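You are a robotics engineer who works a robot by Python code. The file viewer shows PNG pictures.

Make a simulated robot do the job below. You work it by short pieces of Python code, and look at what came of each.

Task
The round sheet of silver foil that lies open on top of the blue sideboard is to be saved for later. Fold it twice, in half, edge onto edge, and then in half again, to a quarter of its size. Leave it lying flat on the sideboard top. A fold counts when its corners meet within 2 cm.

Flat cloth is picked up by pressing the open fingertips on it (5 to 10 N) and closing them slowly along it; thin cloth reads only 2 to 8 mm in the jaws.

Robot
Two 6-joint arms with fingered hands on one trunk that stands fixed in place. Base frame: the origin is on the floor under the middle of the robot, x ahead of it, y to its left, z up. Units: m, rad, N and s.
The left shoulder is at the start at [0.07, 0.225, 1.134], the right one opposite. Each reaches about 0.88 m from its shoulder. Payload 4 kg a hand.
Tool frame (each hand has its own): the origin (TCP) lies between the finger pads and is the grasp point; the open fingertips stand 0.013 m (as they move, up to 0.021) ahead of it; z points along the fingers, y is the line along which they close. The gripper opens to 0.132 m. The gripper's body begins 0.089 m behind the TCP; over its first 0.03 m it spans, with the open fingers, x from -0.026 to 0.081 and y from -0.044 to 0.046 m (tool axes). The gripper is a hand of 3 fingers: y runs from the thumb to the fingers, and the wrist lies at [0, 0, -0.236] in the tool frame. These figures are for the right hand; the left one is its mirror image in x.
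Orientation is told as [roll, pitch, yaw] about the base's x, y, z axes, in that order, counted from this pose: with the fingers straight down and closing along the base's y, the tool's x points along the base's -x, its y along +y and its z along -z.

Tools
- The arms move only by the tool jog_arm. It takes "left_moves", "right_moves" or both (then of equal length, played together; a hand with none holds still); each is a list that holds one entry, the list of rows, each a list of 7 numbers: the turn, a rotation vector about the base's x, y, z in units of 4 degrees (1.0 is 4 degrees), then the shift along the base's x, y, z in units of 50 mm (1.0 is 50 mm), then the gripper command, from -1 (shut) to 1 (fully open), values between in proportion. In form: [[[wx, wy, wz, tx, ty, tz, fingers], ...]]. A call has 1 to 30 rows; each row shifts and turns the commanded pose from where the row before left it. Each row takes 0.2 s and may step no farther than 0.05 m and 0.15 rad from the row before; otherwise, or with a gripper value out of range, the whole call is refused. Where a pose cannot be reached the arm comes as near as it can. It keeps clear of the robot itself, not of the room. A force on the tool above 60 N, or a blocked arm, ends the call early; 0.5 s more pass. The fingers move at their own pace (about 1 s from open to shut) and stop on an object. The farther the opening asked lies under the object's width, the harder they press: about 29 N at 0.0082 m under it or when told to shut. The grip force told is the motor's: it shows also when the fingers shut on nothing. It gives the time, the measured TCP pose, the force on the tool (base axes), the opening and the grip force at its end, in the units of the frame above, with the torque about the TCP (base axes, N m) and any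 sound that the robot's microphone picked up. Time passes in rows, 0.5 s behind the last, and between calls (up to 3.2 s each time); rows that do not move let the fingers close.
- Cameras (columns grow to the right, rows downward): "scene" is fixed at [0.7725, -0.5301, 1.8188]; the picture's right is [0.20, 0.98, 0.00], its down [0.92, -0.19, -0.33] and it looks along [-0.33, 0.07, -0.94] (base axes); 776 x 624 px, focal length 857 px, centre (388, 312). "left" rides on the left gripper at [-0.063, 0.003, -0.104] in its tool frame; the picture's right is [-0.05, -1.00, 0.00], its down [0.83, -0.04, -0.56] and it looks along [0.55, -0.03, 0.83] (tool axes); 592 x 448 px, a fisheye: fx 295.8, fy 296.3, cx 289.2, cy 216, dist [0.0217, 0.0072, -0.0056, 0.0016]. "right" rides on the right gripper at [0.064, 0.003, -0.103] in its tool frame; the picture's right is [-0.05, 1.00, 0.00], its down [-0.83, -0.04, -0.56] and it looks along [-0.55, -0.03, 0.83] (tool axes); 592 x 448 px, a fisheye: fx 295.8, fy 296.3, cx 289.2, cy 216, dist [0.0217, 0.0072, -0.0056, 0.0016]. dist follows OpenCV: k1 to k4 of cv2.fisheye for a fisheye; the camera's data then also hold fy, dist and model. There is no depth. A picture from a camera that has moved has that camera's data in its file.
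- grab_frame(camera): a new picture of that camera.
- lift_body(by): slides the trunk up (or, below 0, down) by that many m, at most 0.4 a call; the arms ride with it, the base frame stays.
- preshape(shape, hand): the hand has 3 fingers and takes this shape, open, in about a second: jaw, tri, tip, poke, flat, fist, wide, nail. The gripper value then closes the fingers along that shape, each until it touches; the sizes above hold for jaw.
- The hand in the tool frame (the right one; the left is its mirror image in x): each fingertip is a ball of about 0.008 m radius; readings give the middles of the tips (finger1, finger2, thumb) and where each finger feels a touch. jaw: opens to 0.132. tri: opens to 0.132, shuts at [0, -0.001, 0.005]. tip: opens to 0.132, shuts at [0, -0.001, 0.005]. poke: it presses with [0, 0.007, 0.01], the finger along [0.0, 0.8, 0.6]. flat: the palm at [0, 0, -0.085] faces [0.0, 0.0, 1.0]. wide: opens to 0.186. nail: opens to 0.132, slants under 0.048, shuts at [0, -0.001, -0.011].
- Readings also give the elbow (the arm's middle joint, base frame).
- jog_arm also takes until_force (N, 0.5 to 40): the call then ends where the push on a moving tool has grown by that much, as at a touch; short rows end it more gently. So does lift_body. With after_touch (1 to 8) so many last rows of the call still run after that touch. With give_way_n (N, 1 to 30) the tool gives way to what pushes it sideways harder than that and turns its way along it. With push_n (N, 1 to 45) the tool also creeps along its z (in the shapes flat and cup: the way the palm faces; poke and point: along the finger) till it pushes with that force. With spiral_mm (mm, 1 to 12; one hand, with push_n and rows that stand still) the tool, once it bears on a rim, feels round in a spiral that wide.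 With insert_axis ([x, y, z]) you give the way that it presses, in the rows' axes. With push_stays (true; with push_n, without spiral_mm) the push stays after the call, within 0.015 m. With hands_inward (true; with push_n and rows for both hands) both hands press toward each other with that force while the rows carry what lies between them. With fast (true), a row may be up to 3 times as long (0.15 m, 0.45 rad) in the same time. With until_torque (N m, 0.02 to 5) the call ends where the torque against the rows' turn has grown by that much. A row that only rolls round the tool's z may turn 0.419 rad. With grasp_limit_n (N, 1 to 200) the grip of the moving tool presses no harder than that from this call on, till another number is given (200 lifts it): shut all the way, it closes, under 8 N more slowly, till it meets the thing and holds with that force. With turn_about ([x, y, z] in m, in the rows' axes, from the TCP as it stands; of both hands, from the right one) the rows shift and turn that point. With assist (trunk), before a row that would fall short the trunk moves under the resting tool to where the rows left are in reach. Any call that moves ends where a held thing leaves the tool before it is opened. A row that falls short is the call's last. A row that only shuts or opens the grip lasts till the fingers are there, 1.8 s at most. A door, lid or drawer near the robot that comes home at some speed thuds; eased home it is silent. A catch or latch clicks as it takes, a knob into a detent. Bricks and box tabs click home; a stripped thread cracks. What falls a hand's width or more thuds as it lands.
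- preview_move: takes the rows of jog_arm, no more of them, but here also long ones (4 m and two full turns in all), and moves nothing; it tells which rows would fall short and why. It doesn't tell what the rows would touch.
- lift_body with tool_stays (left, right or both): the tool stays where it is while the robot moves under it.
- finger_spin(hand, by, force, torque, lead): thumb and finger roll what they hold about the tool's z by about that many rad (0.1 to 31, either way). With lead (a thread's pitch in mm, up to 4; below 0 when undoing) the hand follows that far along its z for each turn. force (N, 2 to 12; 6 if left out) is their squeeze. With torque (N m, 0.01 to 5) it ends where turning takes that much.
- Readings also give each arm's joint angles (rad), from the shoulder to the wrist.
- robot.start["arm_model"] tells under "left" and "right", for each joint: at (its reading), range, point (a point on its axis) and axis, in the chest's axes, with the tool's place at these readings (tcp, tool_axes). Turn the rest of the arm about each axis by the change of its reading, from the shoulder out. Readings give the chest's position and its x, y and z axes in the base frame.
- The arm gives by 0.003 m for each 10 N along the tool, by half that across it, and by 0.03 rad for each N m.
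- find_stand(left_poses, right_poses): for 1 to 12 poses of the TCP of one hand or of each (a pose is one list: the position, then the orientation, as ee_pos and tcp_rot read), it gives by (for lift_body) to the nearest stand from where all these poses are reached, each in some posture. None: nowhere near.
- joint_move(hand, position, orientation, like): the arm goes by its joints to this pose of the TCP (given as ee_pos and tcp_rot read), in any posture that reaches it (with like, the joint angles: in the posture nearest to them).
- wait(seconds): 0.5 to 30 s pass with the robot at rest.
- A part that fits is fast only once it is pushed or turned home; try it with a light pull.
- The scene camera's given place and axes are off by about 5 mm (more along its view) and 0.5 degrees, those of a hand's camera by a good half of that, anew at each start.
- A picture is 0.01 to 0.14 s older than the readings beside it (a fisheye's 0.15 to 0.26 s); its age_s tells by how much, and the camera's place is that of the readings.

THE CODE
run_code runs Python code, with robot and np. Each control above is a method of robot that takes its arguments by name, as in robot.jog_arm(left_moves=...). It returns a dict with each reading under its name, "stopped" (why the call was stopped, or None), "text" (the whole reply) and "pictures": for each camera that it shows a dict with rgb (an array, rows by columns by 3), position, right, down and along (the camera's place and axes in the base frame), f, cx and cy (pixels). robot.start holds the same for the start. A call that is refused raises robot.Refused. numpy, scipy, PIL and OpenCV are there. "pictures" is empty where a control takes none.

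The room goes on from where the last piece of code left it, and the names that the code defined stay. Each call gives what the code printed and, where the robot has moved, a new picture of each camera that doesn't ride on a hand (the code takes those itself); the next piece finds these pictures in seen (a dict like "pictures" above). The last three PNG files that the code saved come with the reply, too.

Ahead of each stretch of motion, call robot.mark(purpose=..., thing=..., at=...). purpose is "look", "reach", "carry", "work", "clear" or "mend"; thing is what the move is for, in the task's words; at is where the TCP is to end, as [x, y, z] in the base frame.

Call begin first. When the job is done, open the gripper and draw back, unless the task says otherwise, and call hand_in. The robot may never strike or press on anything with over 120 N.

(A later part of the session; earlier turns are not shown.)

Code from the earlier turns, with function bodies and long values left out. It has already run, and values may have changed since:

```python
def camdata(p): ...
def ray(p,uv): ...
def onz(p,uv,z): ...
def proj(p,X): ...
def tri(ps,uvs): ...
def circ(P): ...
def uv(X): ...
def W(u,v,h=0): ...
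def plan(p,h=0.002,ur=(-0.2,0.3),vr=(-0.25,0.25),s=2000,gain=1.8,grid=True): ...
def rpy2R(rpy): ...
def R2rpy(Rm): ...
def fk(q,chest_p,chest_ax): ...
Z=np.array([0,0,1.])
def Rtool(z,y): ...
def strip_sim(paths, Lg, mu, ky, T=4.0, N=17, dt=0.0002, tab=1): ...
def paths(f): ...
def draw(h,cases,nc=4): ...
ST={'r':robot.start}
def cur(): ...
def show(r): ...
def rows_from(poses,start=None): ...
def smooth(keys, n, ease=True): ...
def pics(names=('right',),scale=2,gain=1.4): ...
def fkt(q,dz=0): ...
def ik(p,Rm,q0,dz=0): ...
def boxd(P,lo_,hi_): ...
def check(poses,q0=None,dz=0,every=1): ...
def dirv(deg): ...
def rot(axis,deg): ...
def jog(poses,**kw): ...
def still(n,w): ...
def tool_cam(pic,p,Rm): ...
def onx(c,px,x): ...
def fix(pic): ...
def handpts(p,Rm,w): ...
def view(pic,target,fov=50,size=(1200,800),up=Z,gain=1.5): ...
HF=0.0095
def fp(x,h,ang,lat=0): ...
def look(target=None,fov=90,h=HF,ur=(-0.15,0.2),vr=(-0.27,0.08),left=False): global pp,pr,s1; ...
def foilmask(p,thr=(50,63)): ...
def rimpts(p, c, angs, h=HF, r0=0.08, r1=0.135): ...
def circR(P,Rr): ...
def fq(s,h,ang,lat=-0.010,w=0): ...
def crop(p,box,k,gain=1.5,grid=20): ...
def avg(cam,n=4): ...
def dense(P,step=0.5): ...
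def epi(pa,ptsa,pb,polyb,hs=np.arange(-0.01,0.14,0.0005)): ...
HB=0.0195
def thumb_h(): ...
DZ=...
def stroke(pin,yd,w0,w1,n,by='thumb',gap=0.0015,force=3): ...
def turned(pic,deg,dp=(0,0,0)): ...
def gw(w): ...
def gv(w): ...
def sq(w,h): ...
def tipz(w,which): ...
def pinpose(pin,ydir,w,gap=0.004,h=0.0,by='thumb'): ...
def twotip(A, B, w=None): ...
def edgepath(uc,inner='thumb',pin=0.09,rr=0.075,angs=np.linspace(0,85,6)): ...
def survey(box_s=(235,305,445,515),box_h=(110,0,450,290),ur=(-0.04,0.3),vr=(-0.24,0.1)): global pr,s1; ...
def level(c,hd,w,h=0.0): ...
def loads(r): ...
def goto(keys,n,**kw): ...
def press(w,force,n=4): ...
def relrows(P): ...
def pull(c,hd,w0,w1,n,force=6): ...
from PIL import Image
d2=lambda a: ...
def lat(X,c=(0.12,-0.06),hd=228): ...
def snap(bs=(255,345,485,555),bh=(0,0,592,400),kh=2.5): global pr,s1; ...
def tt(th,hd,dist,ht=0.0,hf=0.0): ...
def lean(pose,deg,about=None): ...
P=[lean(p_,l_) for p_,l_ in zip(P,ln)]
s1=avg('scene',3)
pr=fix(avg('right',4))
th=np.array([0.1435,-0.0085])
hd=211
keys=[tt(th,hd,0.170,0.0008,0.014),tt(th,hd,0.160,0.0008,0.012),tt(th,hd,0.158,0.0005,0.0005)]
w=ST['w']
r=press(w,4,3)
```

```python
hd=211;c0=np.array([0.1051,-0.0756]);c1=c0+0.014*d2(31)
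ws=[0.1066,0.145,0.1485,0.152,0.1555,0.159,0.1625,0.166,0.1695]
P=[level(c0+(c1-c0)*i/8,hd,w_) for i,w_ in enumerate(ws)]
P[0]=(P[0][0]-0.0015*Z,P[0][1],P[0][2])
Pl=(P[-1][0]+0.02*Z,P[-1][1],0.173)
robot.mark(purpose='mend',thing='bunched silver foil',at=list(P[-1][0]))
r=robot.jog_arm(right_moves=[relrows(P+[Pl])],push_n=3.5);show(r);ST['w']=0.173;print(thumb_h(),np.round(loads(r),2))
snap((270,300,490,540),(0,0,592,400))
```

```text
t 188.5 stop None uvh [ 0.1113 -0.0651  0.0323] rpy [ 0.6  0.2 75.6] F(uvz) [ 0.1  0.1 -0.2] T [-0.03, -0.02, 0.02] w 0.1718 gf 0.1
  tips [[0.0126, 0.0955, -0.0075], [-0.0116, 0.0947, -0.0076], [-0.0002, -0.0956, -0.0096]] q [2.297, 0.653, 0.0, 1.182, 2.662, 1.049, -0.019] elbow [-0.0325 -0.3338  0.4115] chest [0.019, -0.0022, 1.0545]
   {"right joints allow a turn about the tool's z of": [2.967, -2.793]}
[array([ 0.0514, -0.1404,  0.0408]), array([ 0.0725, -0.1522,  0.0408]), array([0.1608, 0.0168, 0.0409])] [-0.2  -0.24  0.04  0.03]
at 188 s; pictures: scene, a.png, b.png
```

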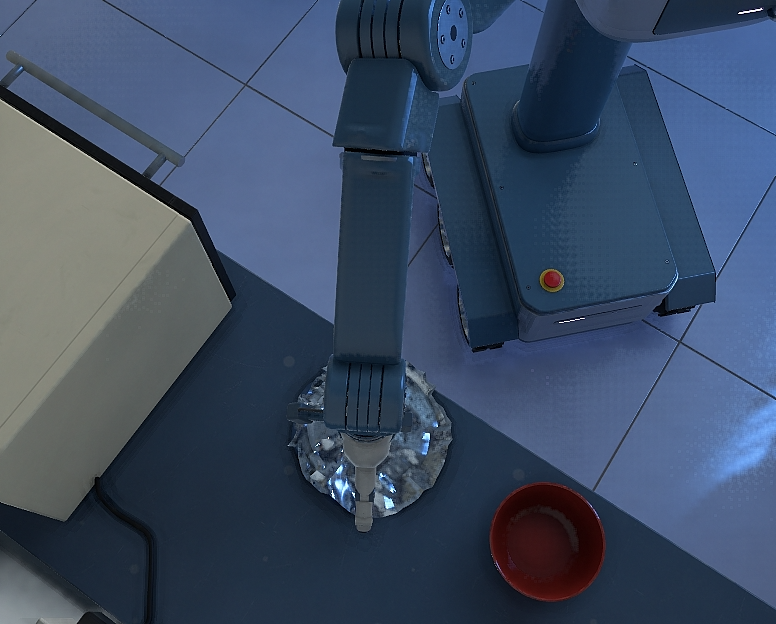

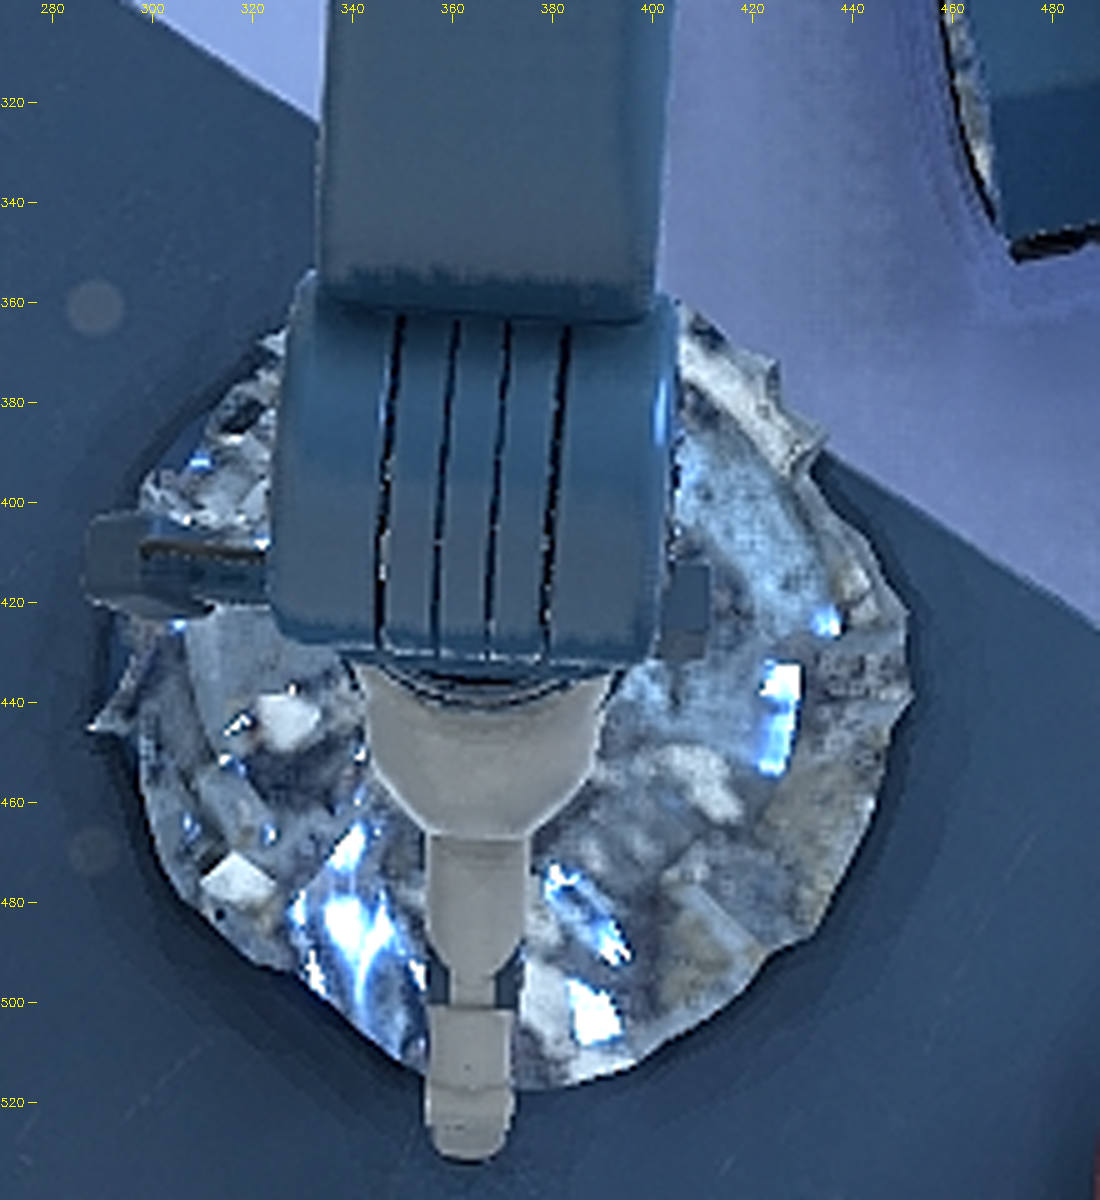

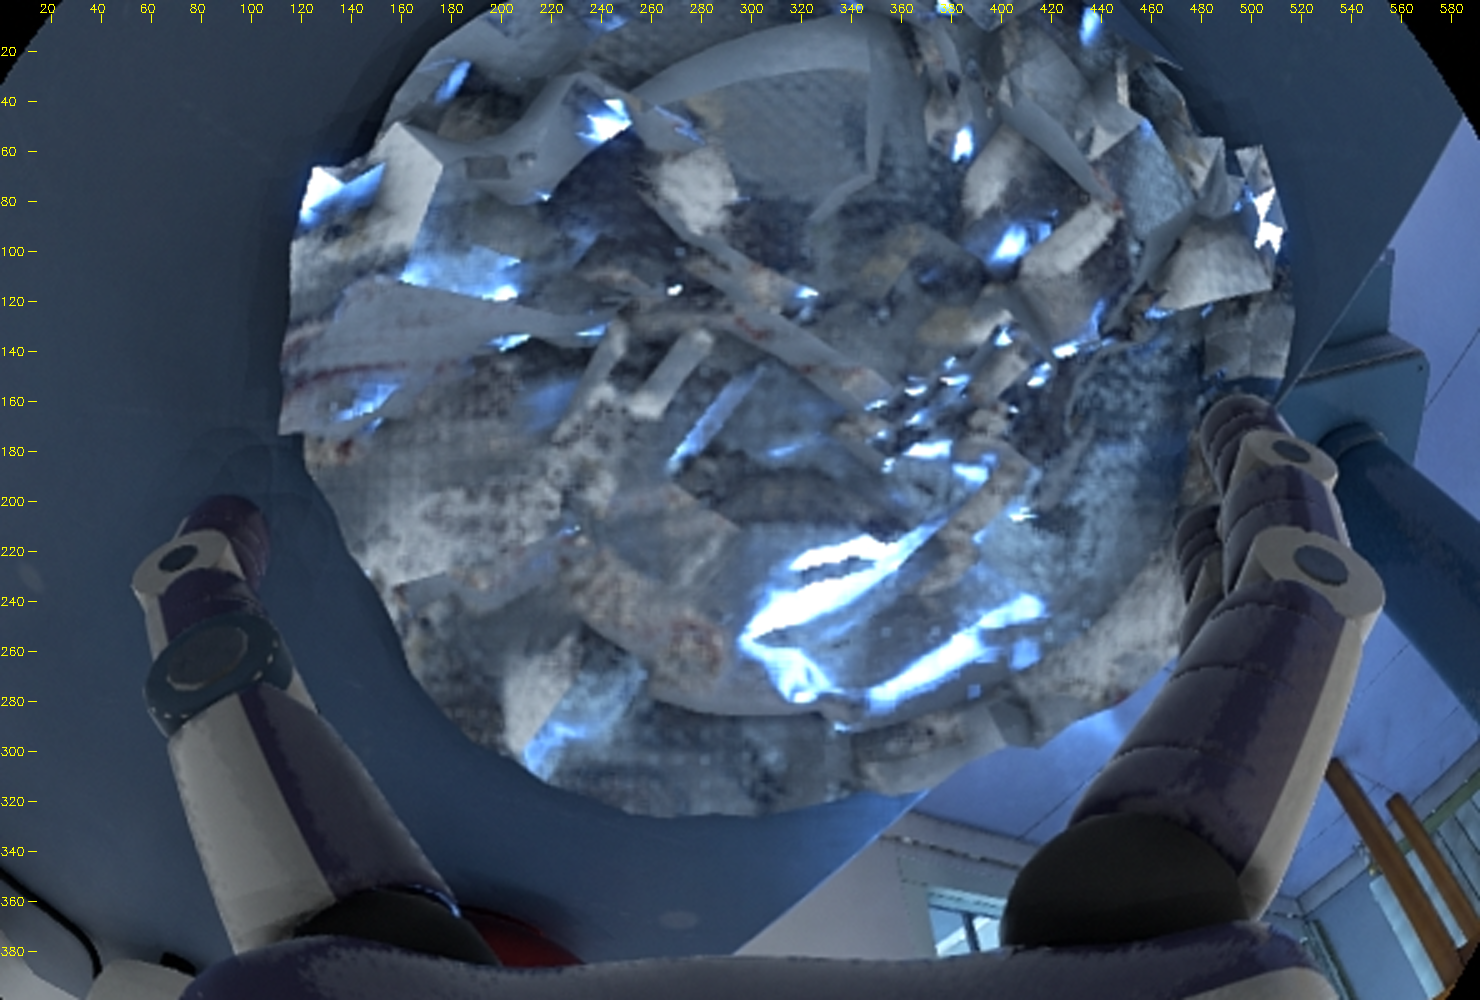

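```python
s1=avg('scene',3);pr=fix(avg('right',3))
Image.fromarray(np.hstack([plan(s1,h=HF,ur=(-0.04,0.26),vr=(-0.22,0.06),s=2600,gain=1.6),plan(pr,h=HF,ur=(-0.04,0.26),vr=(-0.22,0.06),s=2600,gain=1.3)])).save('c.png')
px=[(452,422),(452,440),(444,462),(432,486),(416,499),(396,512),(378,517),(350,512),(328,497),(308,486),(299,465),(291,425),(299,398),(312,380),(324,367),(406,362),(425,374),(435,387),(445,408)]
Q=uv(onz(s1,px,0.79+HF+0.004));print(np.round(Q[:,:2],3).tolist())
print(circ(Q[:,:2]))
```

```text
[[0.181, -0.138], [0.192, -0.119], [0.199, -0.092], [0.202, -0.06], [0.195, -0.037], [0.184, -0.012], [0.169, 0.004], [0.139, 0.018], [0.108, 0.018], [0.081, 0.02], [0.058, 0.006], [0.022, -0.027], [0.011, -0.06], [0.011, -0.087], [0.013, -0.108], [0.094, -0.17], [0.121, -0.17], [0.14, -0.163], [0.164, -0.148]]
(array([ 0.1062, -0.0738,  0.0966]), 0.0021)
at 188 s; pictures: c.png
```

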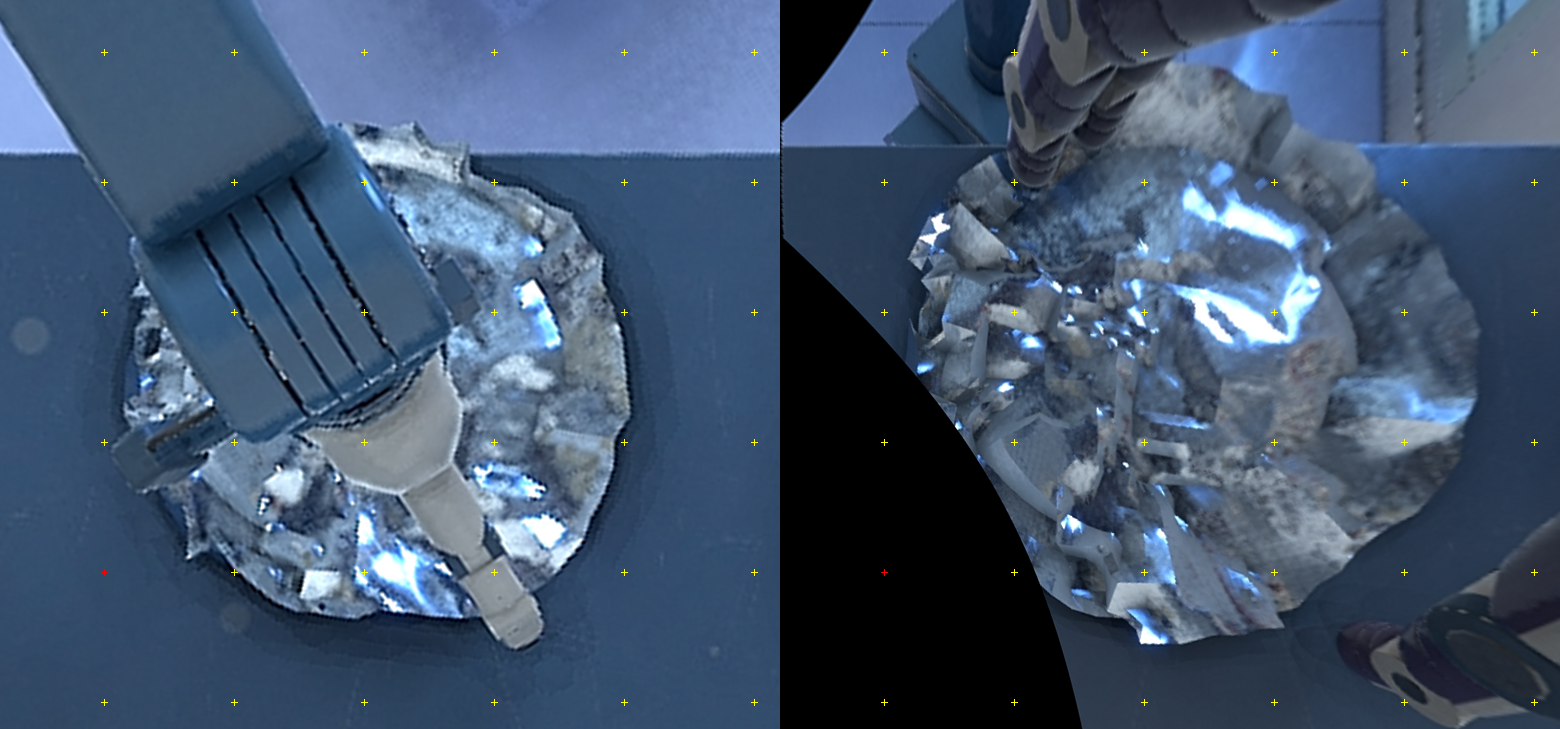

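```python
def tautpull(c,hd,w0,w1,shift=(0,0),via=None,n=10,force=3.5,lift=0.02,ln=0):
    c=np.array(c,float);L=lambda cc,w_,h_=0: lean(level(cc,hd,w_,h_),ln)
    keys=(via or [])+[L(c,w0-0.008,0.032)]
    p0,Ra=cur();A=smooth([(p0,Ra,ST['w'])]+keys,n,ease=False)+[L(c,w0-0.008,0.02),L(c,w0-0.004,0.009),L(c,w0,0.001)]
    m=max(2,int((w1-w0)/0.004));P=[L(c+np.array(shift)*i/m,w0+(w1-w0)*i/m) for i in range(m+1)]
    Pl=(P[-1][0]+lift*Z,P[-1][1],min(0.186,w1+0.0035))
    pv=robot.preview_move(right_moves=[rows_from(A+P[1:]+[Pl])])['text']
    if not pv.startswith('every'): raise RuntimeError(pv)
    r=jog(A);ST['w']=w0;print(thumb_h(),np.round(loads(r),2))
    if abs(r['right_width']-w0)>0.008 or r['right_wrist_force'][2]>5: print('odd, stop');return r
    r=robot.jog_arm(right_moves=[still(2,w0)+relrows(P+[Pl])],push_n=force);show(r);ST['w']=Pl[2];print(thumb_h());return r
p0,R0_=cur()
robot.mark(purpose='mend',thing='raised rim of the silver foil',at=list(level((0.107,-0.074),270,0.172)[0]))
r=tautpull((0.1065,-0.074),270,0.142,0.173,shift=(0.003,0.0),via=[(W(0.109,-0.069,0.052),Rtool(-Z,dirv(225)),0.16)],n=9)
snap((260,320,490,550),(0,0,592,400))
```

```text
t 191.2 stop None uvh [ 0.1058 -0.0728  0.0209] rpy [  0.6  -0.1 134.9] F(uvz) [-0.4  0.1  0.3] T [0.02, -0.02, 0.02] w 0.1351 gf 0.1
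  tips [[0.0121, 0.0793, 0.0032], [-0.0123, 0.0788, 0.0037], [-0.0001, -0.0798, 0.0007]] q [2.323, 0.677, 0.0, 1.255, 2.608, 1.002, -1.011] elbow [-0.0439 -0.3348  0.4123] chest [0.0196, -0.0026, 1.0545]
   {"right joints allow a turn about the tool's z of": [4.014, -1.92]}
[array([ 0.0265, -0.0603,  0.0186]), array([ 0.0269, -0.0847,  0.0181]), array([ 0.1856, -0.0732,  0.0193])] [ 0.3  -0.03  0.33  0.03]
t 193.7 stop None uvh [ 0.1087 -0.0736  0.0253] rpy [  0.5   0.1 134.9] F(uvz) [ 0.8  0.1 -0.1] T [0.06, 0.0, 0.01] w 0.1784 gf 0.2
  tips [[0.0119, 0.0967, -0.0091], [-0.0107, 0.0956, -0.0086], [0.0004, -0.0982, -0.0123]] q [2.327, 0.668, 0.0, 1.248, 2.615, 1.011, -1.011] elbow [-0.0421 -0.3379  0.4148] chest [0.019, -0.0023, 1.0545]
   {"right joints allow a turn about the tool's z of": [4.014, -1.92]}
[array([ 0.0121, -0.0612,  0.0353]), array([ 0.0131, -0.0838,  0.0347]), array([ 0.207 , -0.0736,  0.0367])]
at 194 s; pictures: scene, a.png, b.png
```

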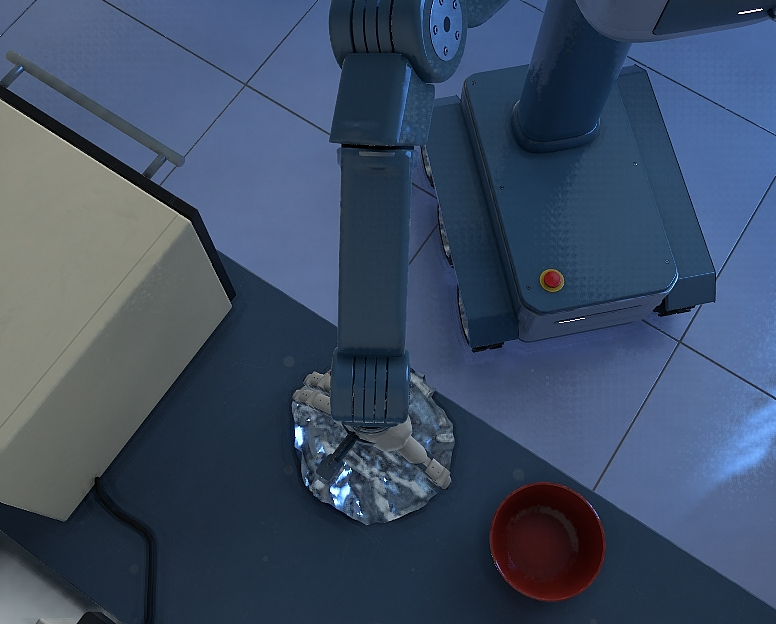

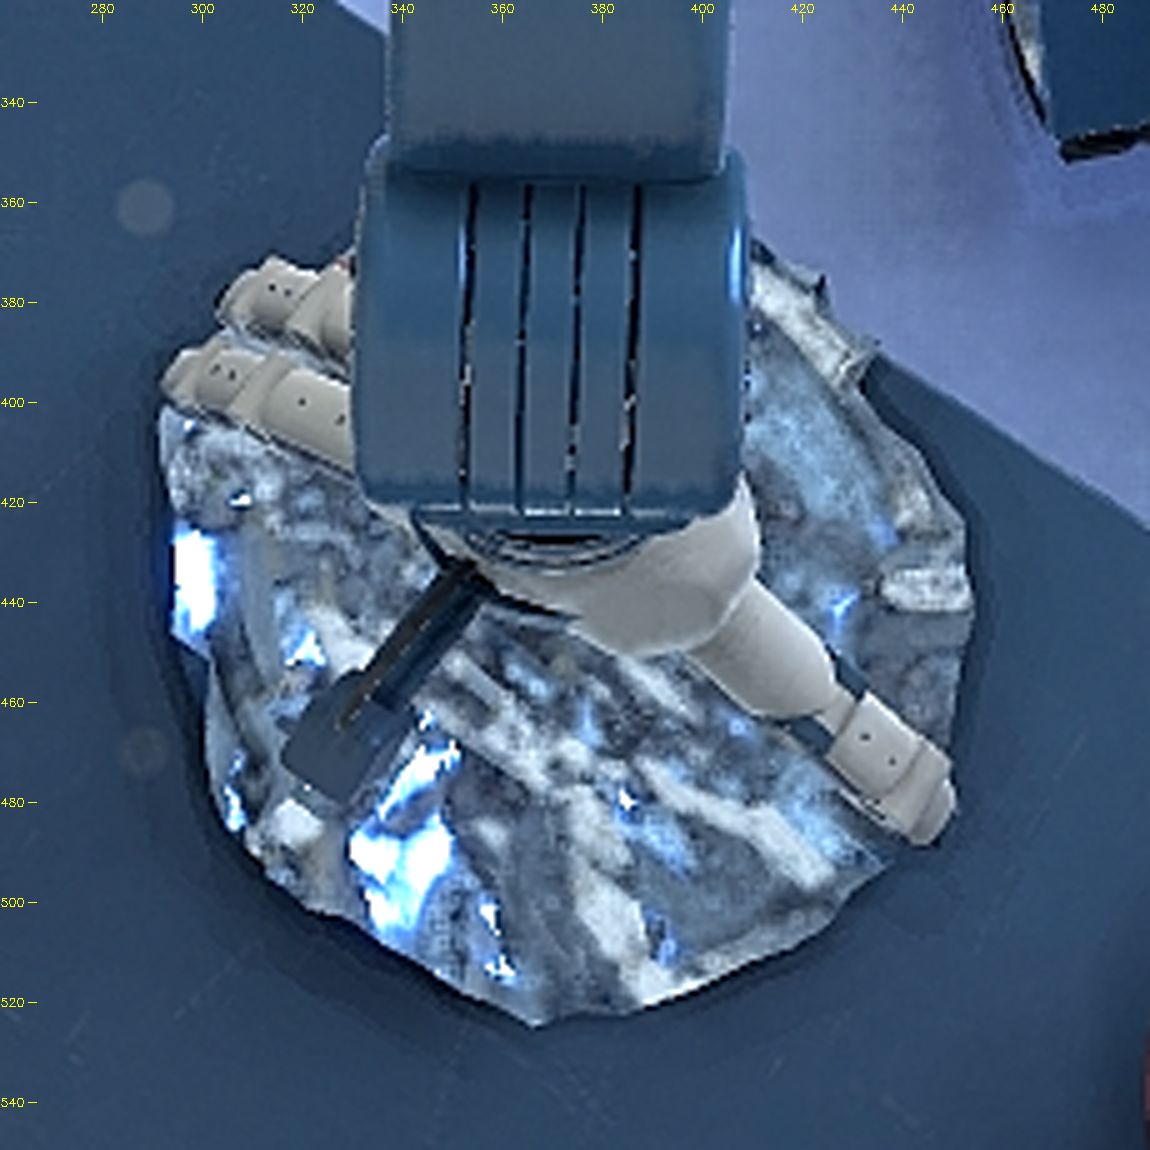

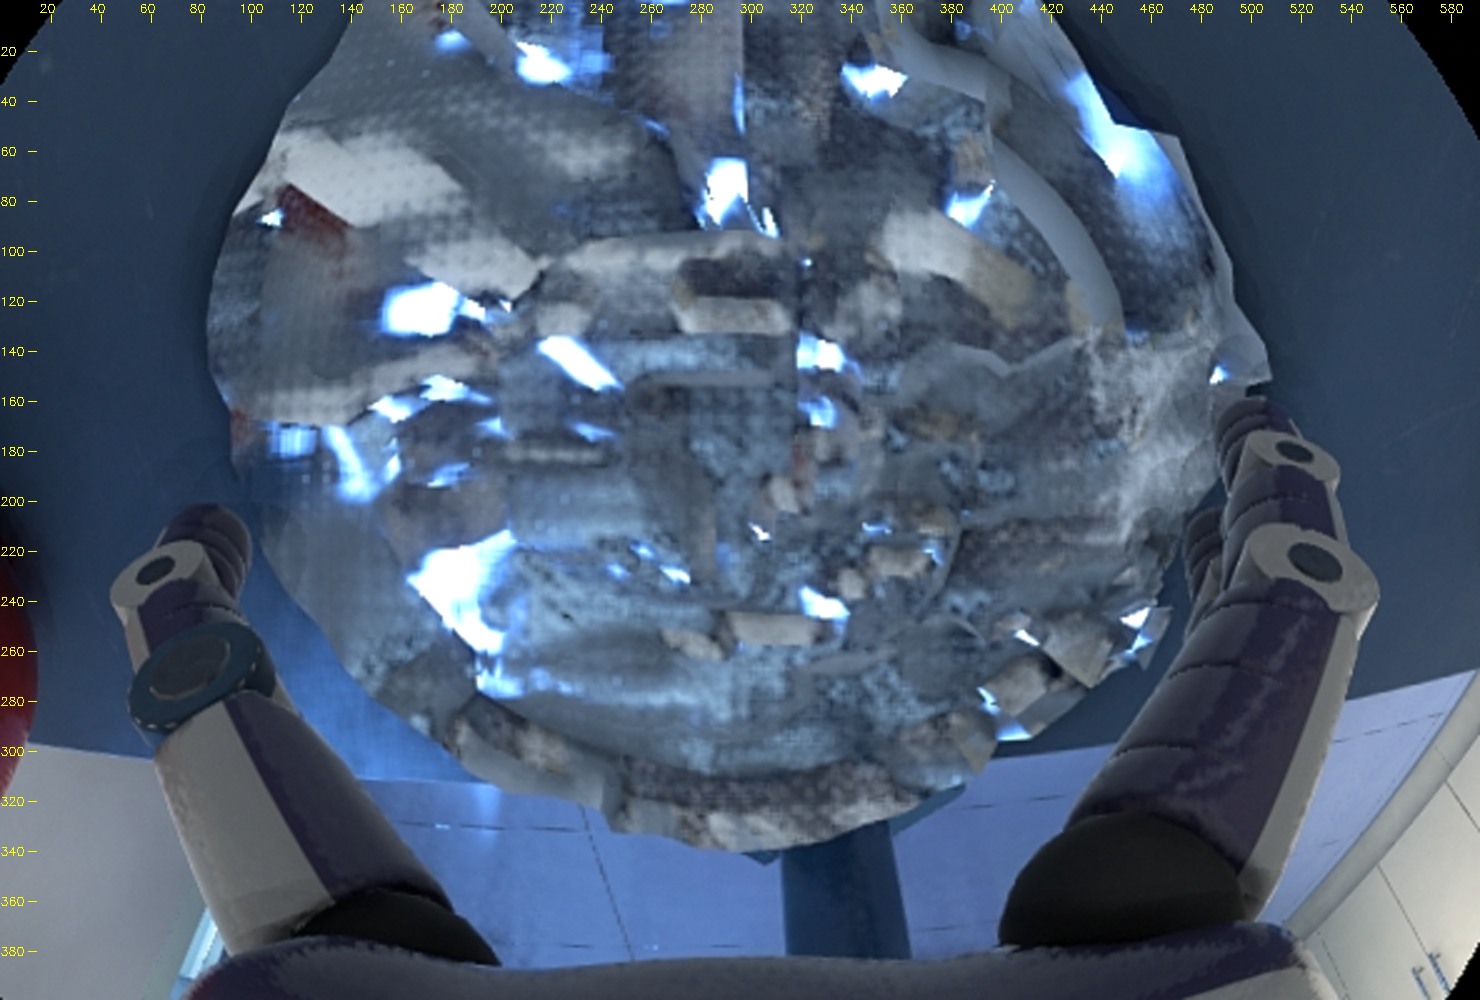

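```python
s1=avg('scene',3);pr=fix(avg('right',3))
Image.fromarray(np.hstack([plan(s1,h=HF,ur=(-0.04,0.26),vr=(-0.22,0.06),s=2600,gain=1.6),plan(pr,h=HF,ur=(-0.04,0.26),vr=(-0.22,0.06),s=2600,gain=1.3)])).save('c.png')
px=[(452,423),(454,440),(450,465),(436,493),(424,505),(400,517),(384,523),(367,525),(345,514),(322,502),(304,484),(300,465),(294,446),(291,405),(329,372),(410,368),(424,375),(435,388),(445,410)]
Q=uv(onz(s1,px,0.79+HF+0.004));print(np.round(Q[:,:2],3).tolist())
print(circ(Q[:,:2]))
```

```text
[[0.181, -0.137], [0.194, -0.121], [0.206, -0.093], [0.21, -0.056], [0.206, -0.037], [0.19, -0.01], [0.179, 0.006], [0.164, 0.019], [0.136, 0.023], [0.106, 0.026], [0.076, 0.021], [0.059, 0.006], [0.04, -0.009], [0.008, -0.047], [0.022, -0.106], [0.102, -0.166], [0.121, -0.168], [0.141, -0.162], [0.166, -0.146]]
(array([ 0.113 , -0.0691,  0.0972]), 0.0033)
at 194 s; pictures: c.png
```

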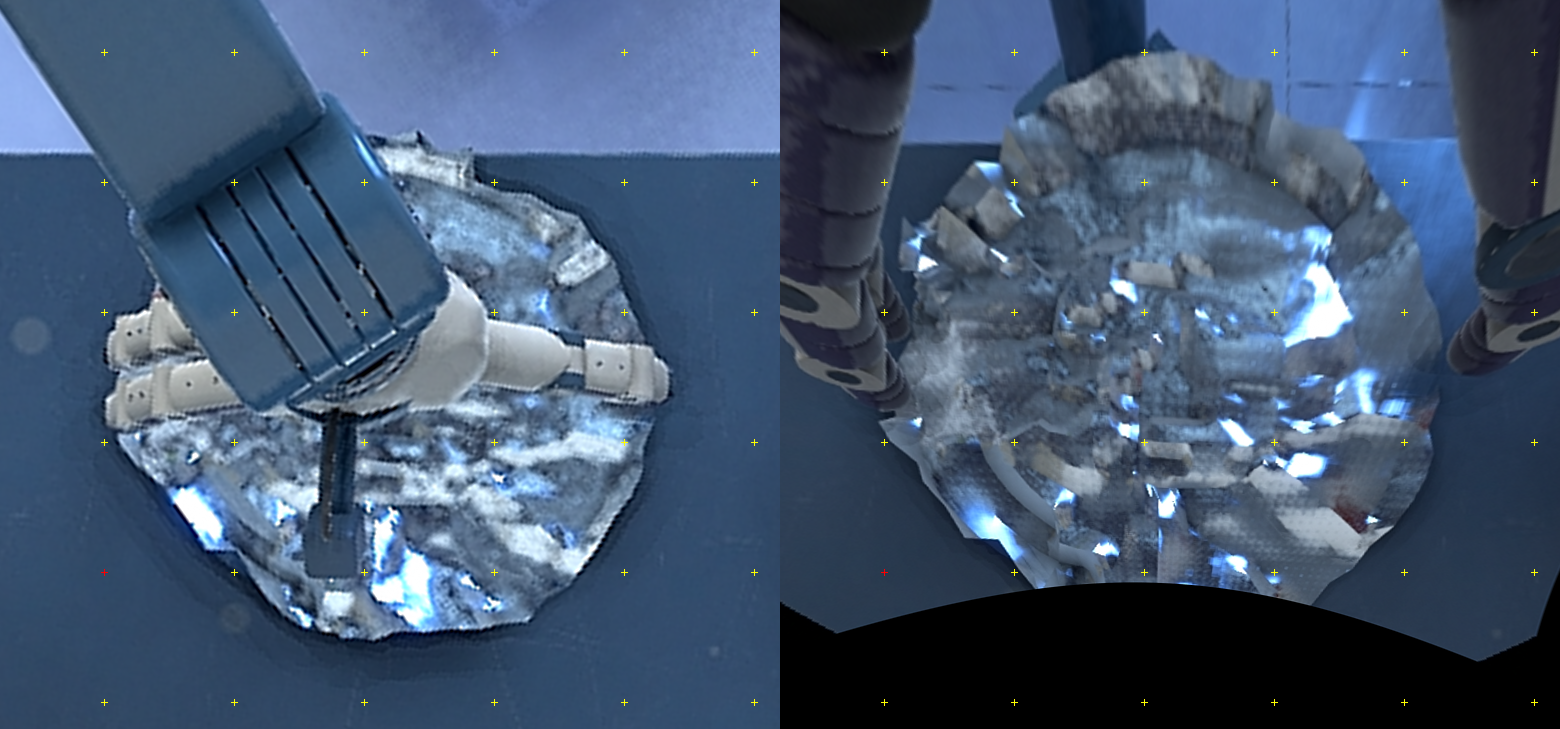

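```python
D=0.133;hd=180
def bendpose(th,D,beta,ht=0.0):
    b=np.radians(beta);A=W(th[0],th[1],HB+ht);B=A+D*(np.cos(b)*dirv(180)-np.sin(b)*Z)
    p,Rm,w_=twotip(A,B);return (p,Rm,WB)
WB=twotip(W(0,0,0),W(0,-D,0))[2];print('w',WB)
t0=np.array([0.109,0.012]);t1=np.array([0.125,-0.080])
ss=np.linspace(0,1,9);ss=0.5*ss+0.25*(1-np.cos(np.pi*ss))
S=[bendpose(t0+(t1-t0)*s,D,-3.5) for s in ss]
B=[bendpose(t1-np.array([0,0.008*np.radians(b+3.5)]),D,b) for b in np.linspace(-3.5,38,13)]
p0,R0_=cur()
keys=[(W(0.109,-0.07,0.052),Rtool(-Z,dirv(255)),0.165),(W(0.109,-0.06,0.058),Rtool(-Z,dirv(200)),WB+0.002),bendpose(t0,D,-3.5,0.02),bendpose(t0,D,-3.5,0.0015)]
A=smooth([(p0,R0_,ST['w'])]+keys,17)
print(robot.preview_move(right_moves=[rows_from(A+S[1:])])['text'])
q=check(A[-3:]+S[1:]+B[1:],dz=DZ,every=3)
print([np.round(a[2],4) for a in A])
```

```text
w 0.11499263137482464
every row is in reach
right fingertips at the last pose, as now bent (base frame): [[0.452, -0.384, 0.834], [0.47, -0.367, 0.834], [0.597, -0.514, 0.823]]
0 [ 0.109  -0.0542  0.0498] [2.24 0.64 1.02 2.76 1.19 0.4 ] err 0.0 0.0 elb [-0.01 -0.31  0.4 ] wr [ 0.11 -0.04  0.29] oven 0.198
3 [ 0.1103 -0.0616  0.0278] [2.22 0.64 1.07 2.76 1.14 0.44] err 0.0 0.0 elb [-0.01 -0.31  0.39] wr [ 0.11 -0.04  0.26] oven 0.194
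6 [ 0.117  -0.1001  0.0278] [2.35 0.66 1.3  2.65 1.05 0.57] err 0.0 0.0 elb [-0.03 -0.32  0.42] wr [ 0.12 -0.08  0.26] oven 0.201
9 [ 0.1237 -0.1386  0.0278] [2.45 0.68 1.49 2.56 0.98 0.7 ] err 0.0 0.0 elb [-0.04 -0.33  0.43] wr [ 0.12 -0.12  0.26] oven 0.21
12 [ 0.125  -0.1476  0.0198] [2.53 0.7  1.66 2.34 0.84 0.9 ] err 0.0 0.0 elb [-0.06 -0.34  0.44] wr [ 0.13 -0.16  0.26] oven 0.216
15 [ 0.125  -0.148   0.0078] [2.57 0.73 1.84 1.95 0.7  1.26] err 0.0 0.0 elb [-0.07 -0.34  0.45] wr [ 0.13 -0.2   0.24] oven 0.22
18 [ 0.125  -0.1463 -0.0038] [2.56 0.73 1.97 1.47 0.66 1.72] err 0.0 0.0 elb [-0.07 -0.34  0.44] wr [ 0.13 -0.24  0.21] oven 0.222
21 [ 0.125  -0.1425 -0.0146] [2.5  0.7  2.07 1.03 0.73 2.17] err 0.0 0.0 elb [-0.05 -0.34  0.44] wr [ 0.13 -0.27  0.18] oven 0.228
22 [ 0.125  -0.1408 -0.018 ] [2.46 0.68 2.09 0.9  0.77 2.31] err 0.0 0.0 elb [-0.04 -0.33  0.44] wr [ 0.13 -0.28  0.17] oven 0.231
[0.1741, 0.171, 0.1674, 0.163, 0.1577, 0.1519, 0.1459, 0.1396, 0.1333, 0.127, 0.1209, 0.1168, 0.1162, 0.1157, 0.1152, 0.115, 0.115]
at 194 s; pictures: scene
```

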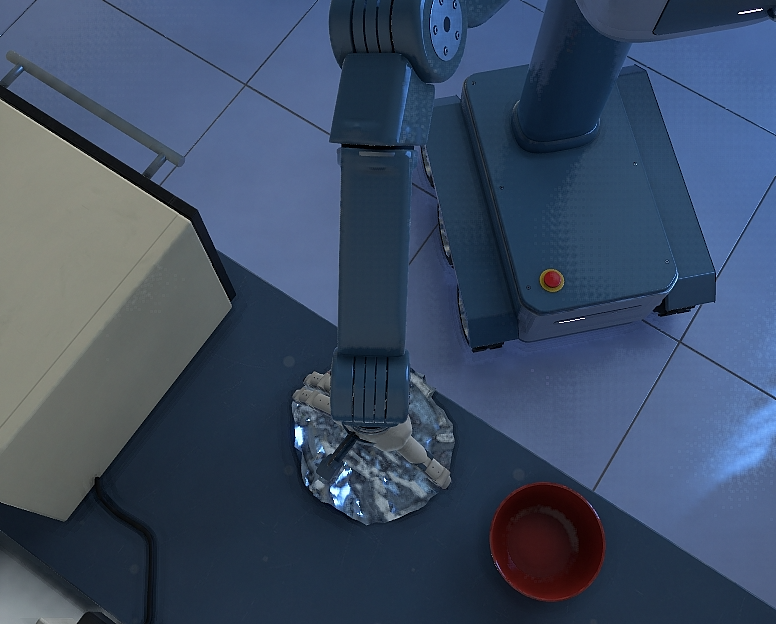

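```python
keys=[(W(0.109,-0.07,0.052),Rtool(-Z,dirv(255)),0.16),(W(0.109,-0.06,0.058),Rtool(-Z,dirv(200)),WB),bendpose(t0,D,-3.5,0.02),bendpose(t0,D,-3.5,0.0015)]
robot.mark(purpose='reach',thing='far rim of the silver foil',at=list(S[0][0]))
r=goto(keys,17);print(thumb_h(),np.round(loads(r),2))
if abs(r['right_width']-WB)<0.005:
    robot.mark(purpose='work',thing='slide the silver foil half over the front edge',at=list(S[-1][0]))
    r=robot.jog_arm(right_moves=[still(3,WB)+relrows(S)+still(1,WB)],push_n=2.0);show(r);print(thumb_h(),np.round(loads(r),2))
snap((290,270,520,500),(0,0,592,400))
Image.fromarray(np.hstack([plan(s1,h=HF,ur=(-0.02,0.28),vr=(-0.31,-0.03),s=2600,gain=1.6),plan(pr,h=HF,ur=(-0.02,0.28),vr=(-0.31,-0.03),s=2600,gain=1.3)])).save('c.png')
```

```text
t 197.7 stop None uvh [ 0.1086 -0.0559  0.0282] rpy [ 4.5  0.4 44.7] F(uvz) [-0.7  0.   0.7] T [-0.02, 0.01, 0.01] w 0.1132 gf 0.1
  tips [[0.0122, 0.0649, 0.0046], [-0.0119, 0.0643, 0.0062], [-0.0001, -0.0657, 0.0037]] q [2.187, 0.634, 0.0, 1.004, 2.786, 1.175, 0.414] elbow [-0.0191 -0.3272  0.3913] chest [0.0195, -0.0025, 1.0545]
   {"right joints allow a turn about the tool's z of": [2.618, -3.316]}
[array([ 0.0963, -0.121 ,  0.0288]), array([ 0.1204, -0.1205,  0.0269]), array([0.1087, 0.0093, 0.0194])] [0.7  0.29 0.41 0.01]
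t 200.5 stop None uvh [ 0.1258 -0.1473  0.0285] rpy [ 4.1  0.3 44.6] F(uvz) [ 0.4 -0.1  1. ] T [-0.04, -0.05, 0.01] w 0.115 gf 0.2
  tips [[0.0122, 0.0649, 0.0046], [-0.0118, 0.0657, 0.0046], [0.0001, -0.0675, 0.0043]] q [2.468, 0.67, 0.0, 1.52, 2.552, 0.976, 0.719] elbow [-0.0568 -0.3536  0.4435] chest [0.0195, -0.0024, 1.0545]
   {"right joints allow a turn about the tool's z of": [2.269, -3.665]}
[array([ 0.1136, -0.2123,  0.0286]), array([ 0.1376, -0.2131,  0.0286]), array([ 0.1257, -0.0803,  0.0194])] [1.   0.02 0.98 0.06]
at 201 s; pictures: scene, a.png, b.png, c.png
```

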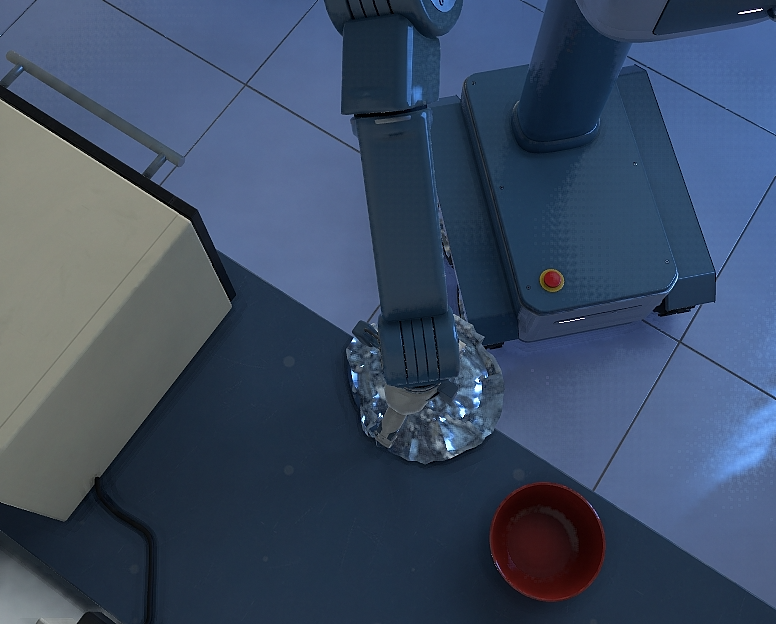

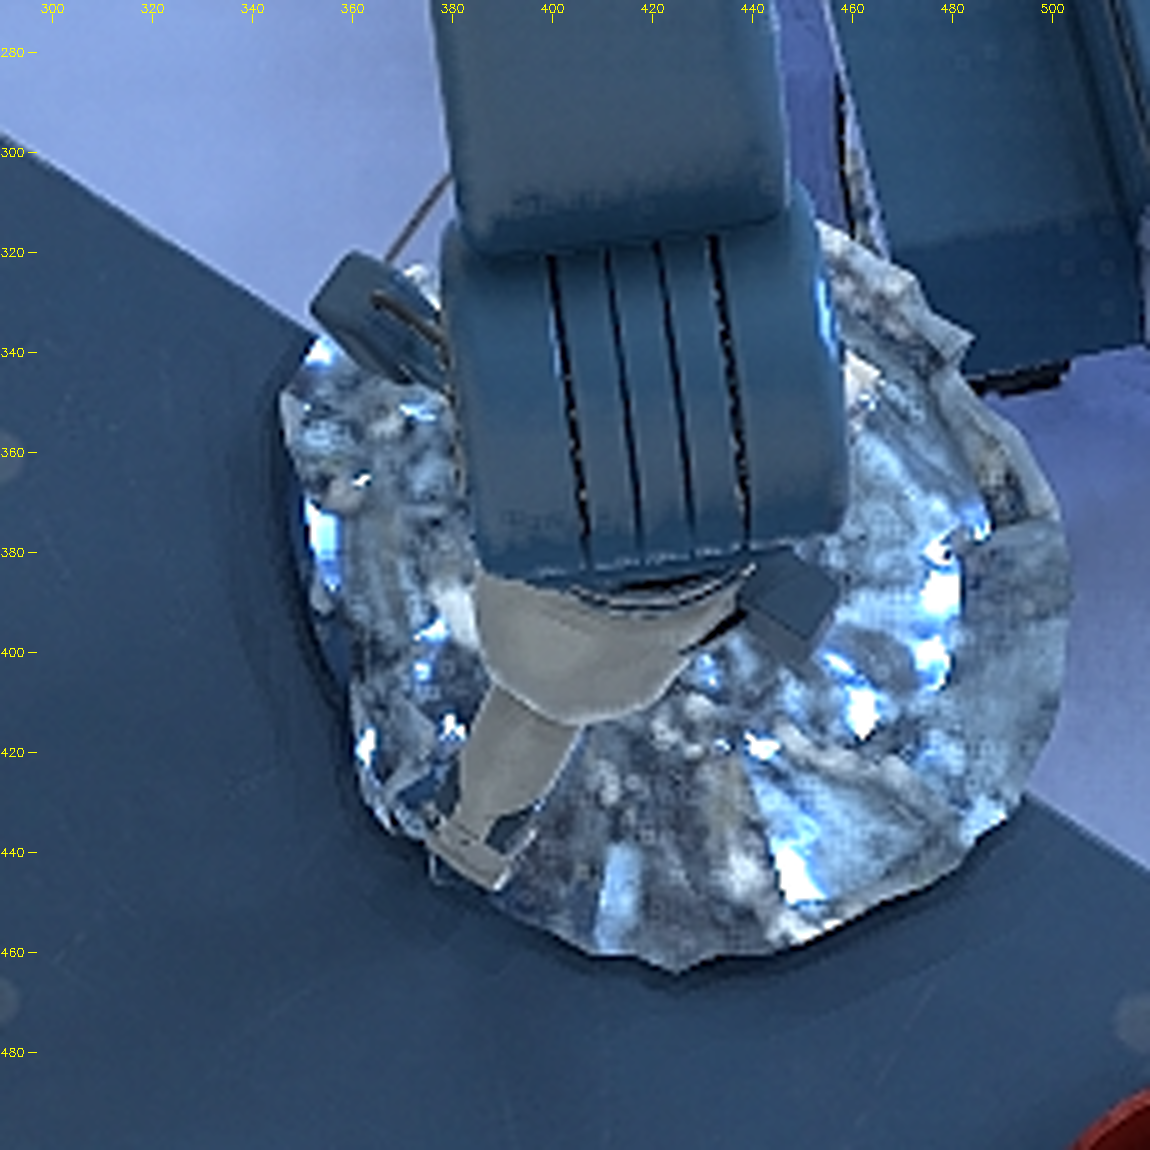

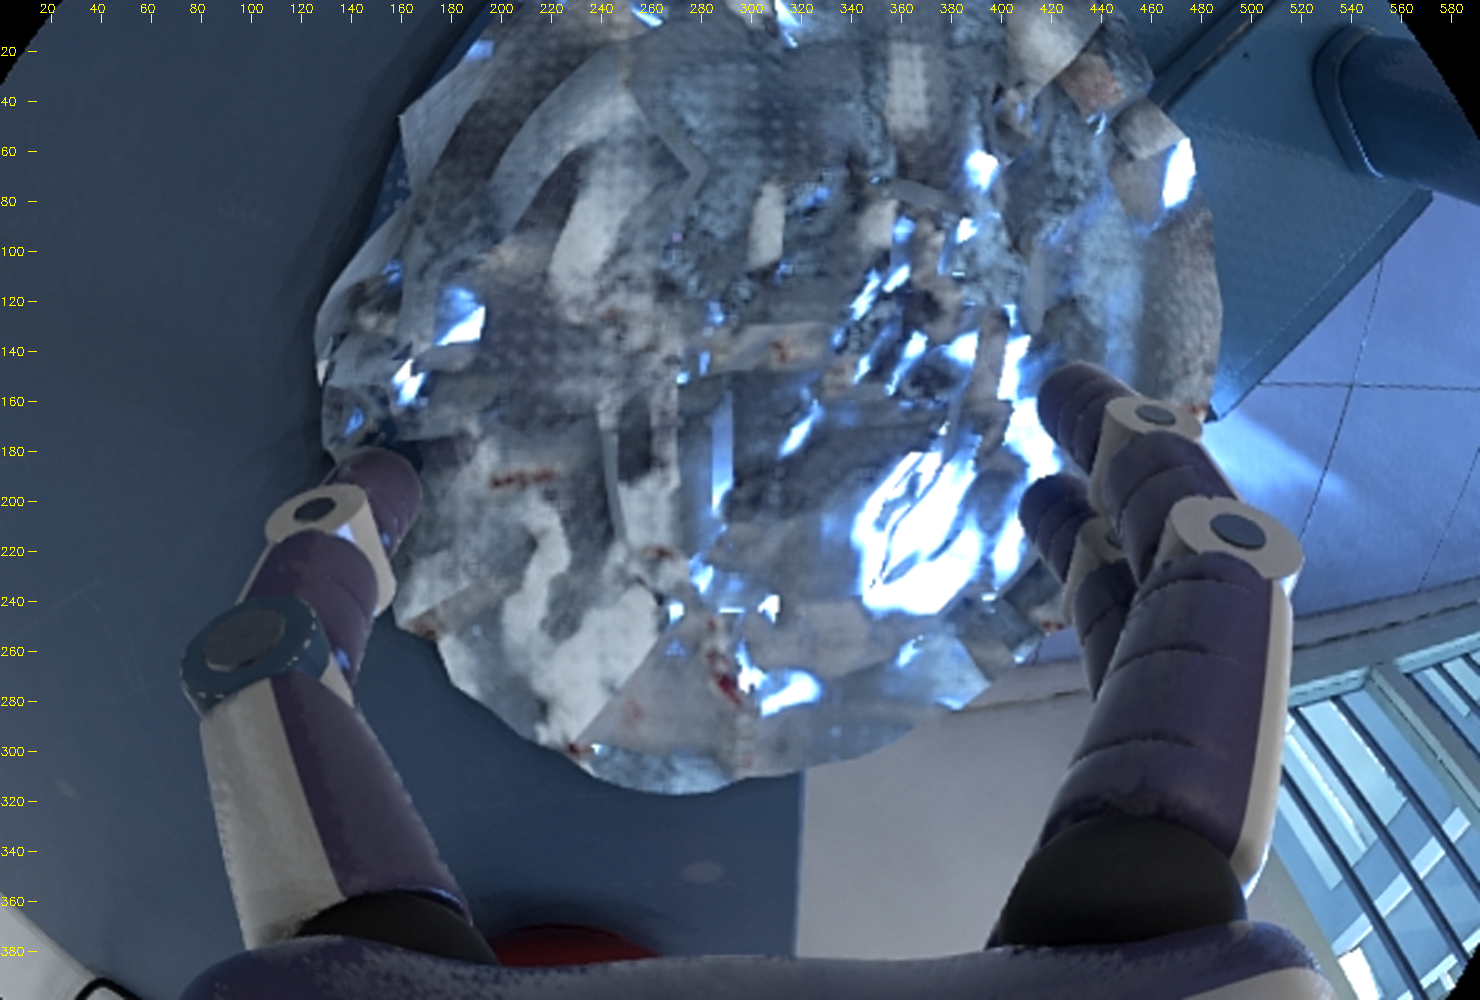

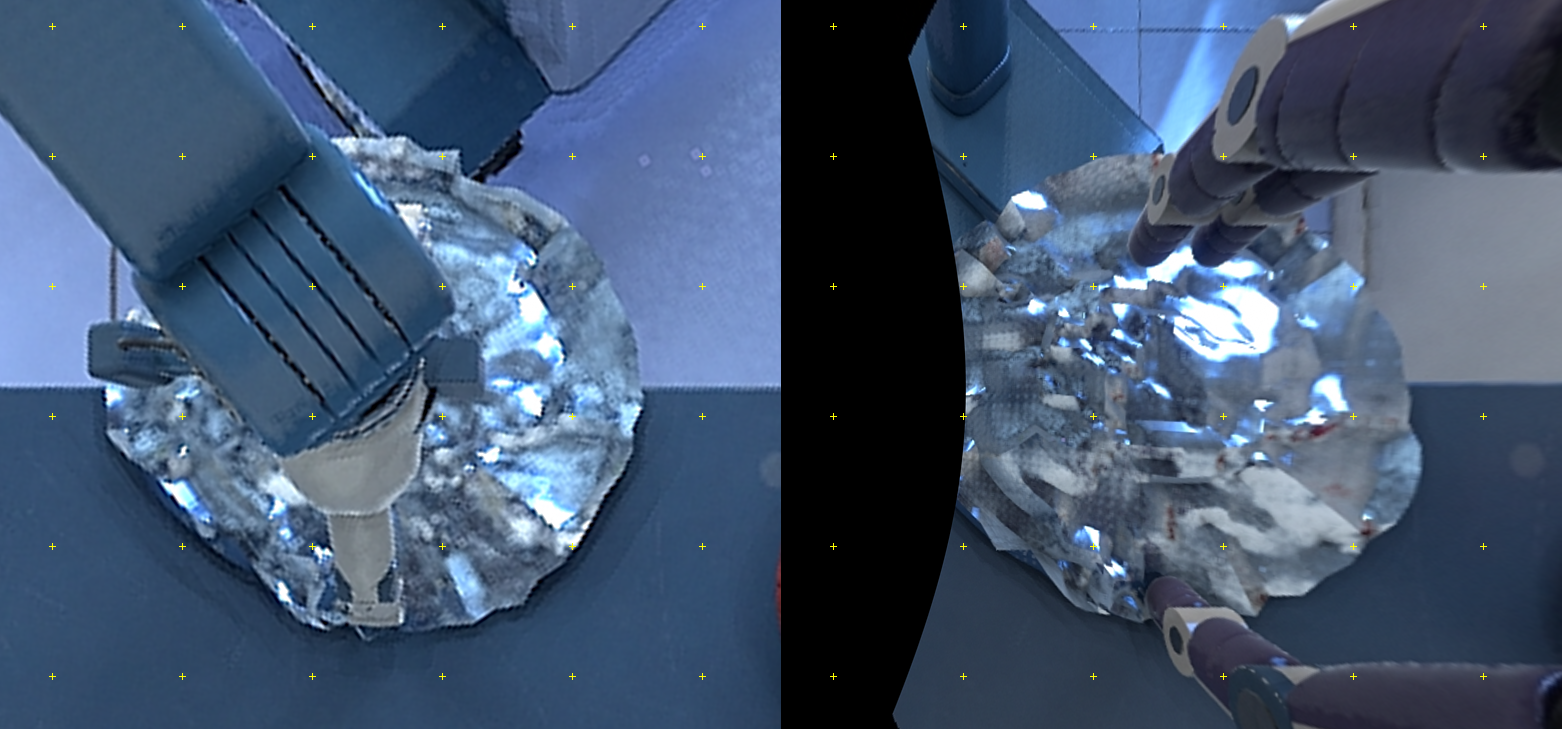

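```python
print(robot.preview_move(right_moves=[relrows(B)])['text'])
robot.mark(purpose='work',thing='first fold of the silver foil, bent over the front edge',at=list(B[-1][0]))
r=robot.jog_arm(right_moves=[still(1,WB)+relrows(B)+still(1,WB)],push_n=2.2);show(r);print(thumb_h(),np.round(loads(r),2))
snap((290,270,520,500),(0,0,592,448))
```

```text
every row is in reach
right fingertips at the last pose, as now bent (base frame): [[0.487, -0.42, 0.729], [0.505, -0.403, 0.729], [0.569, -0.486, 0.809]]
t 203.8 stop None uvh [ 0.126  -0.1426 -0.0187] rpy [-37.    0.   44.5] F(uvz) [-0.4 -0.6  1.2] T [-0.08, -0.12, 0.02] w 0.1149 gf 0.0
  tips [[0.0122, 0.0649, 0.0046], [-0.0118, 0.0657, 0.0046], [0.0001, -0.0675, 0.0043]] q [2.459, 0.667, 0.0, 2.087, 0.923, 0.756, 2.302] elbow [-0.0555 -0.3523  0.4411] chest [0.0195, -0.0024, 1.0545]
   {"right joints allow a turn about the tool's z of": [0.698, -5.236]}
[array([ 0.1139, -0.1917, -0.0614]), array([ 0.1379, -0.1923, -0.0619]), array([ 0.1257, -0.0861,  0.0184])] [ 1.2  -0.46  1.66  0.14]
at 204 s; pictures: scene, a.png, b.png
```

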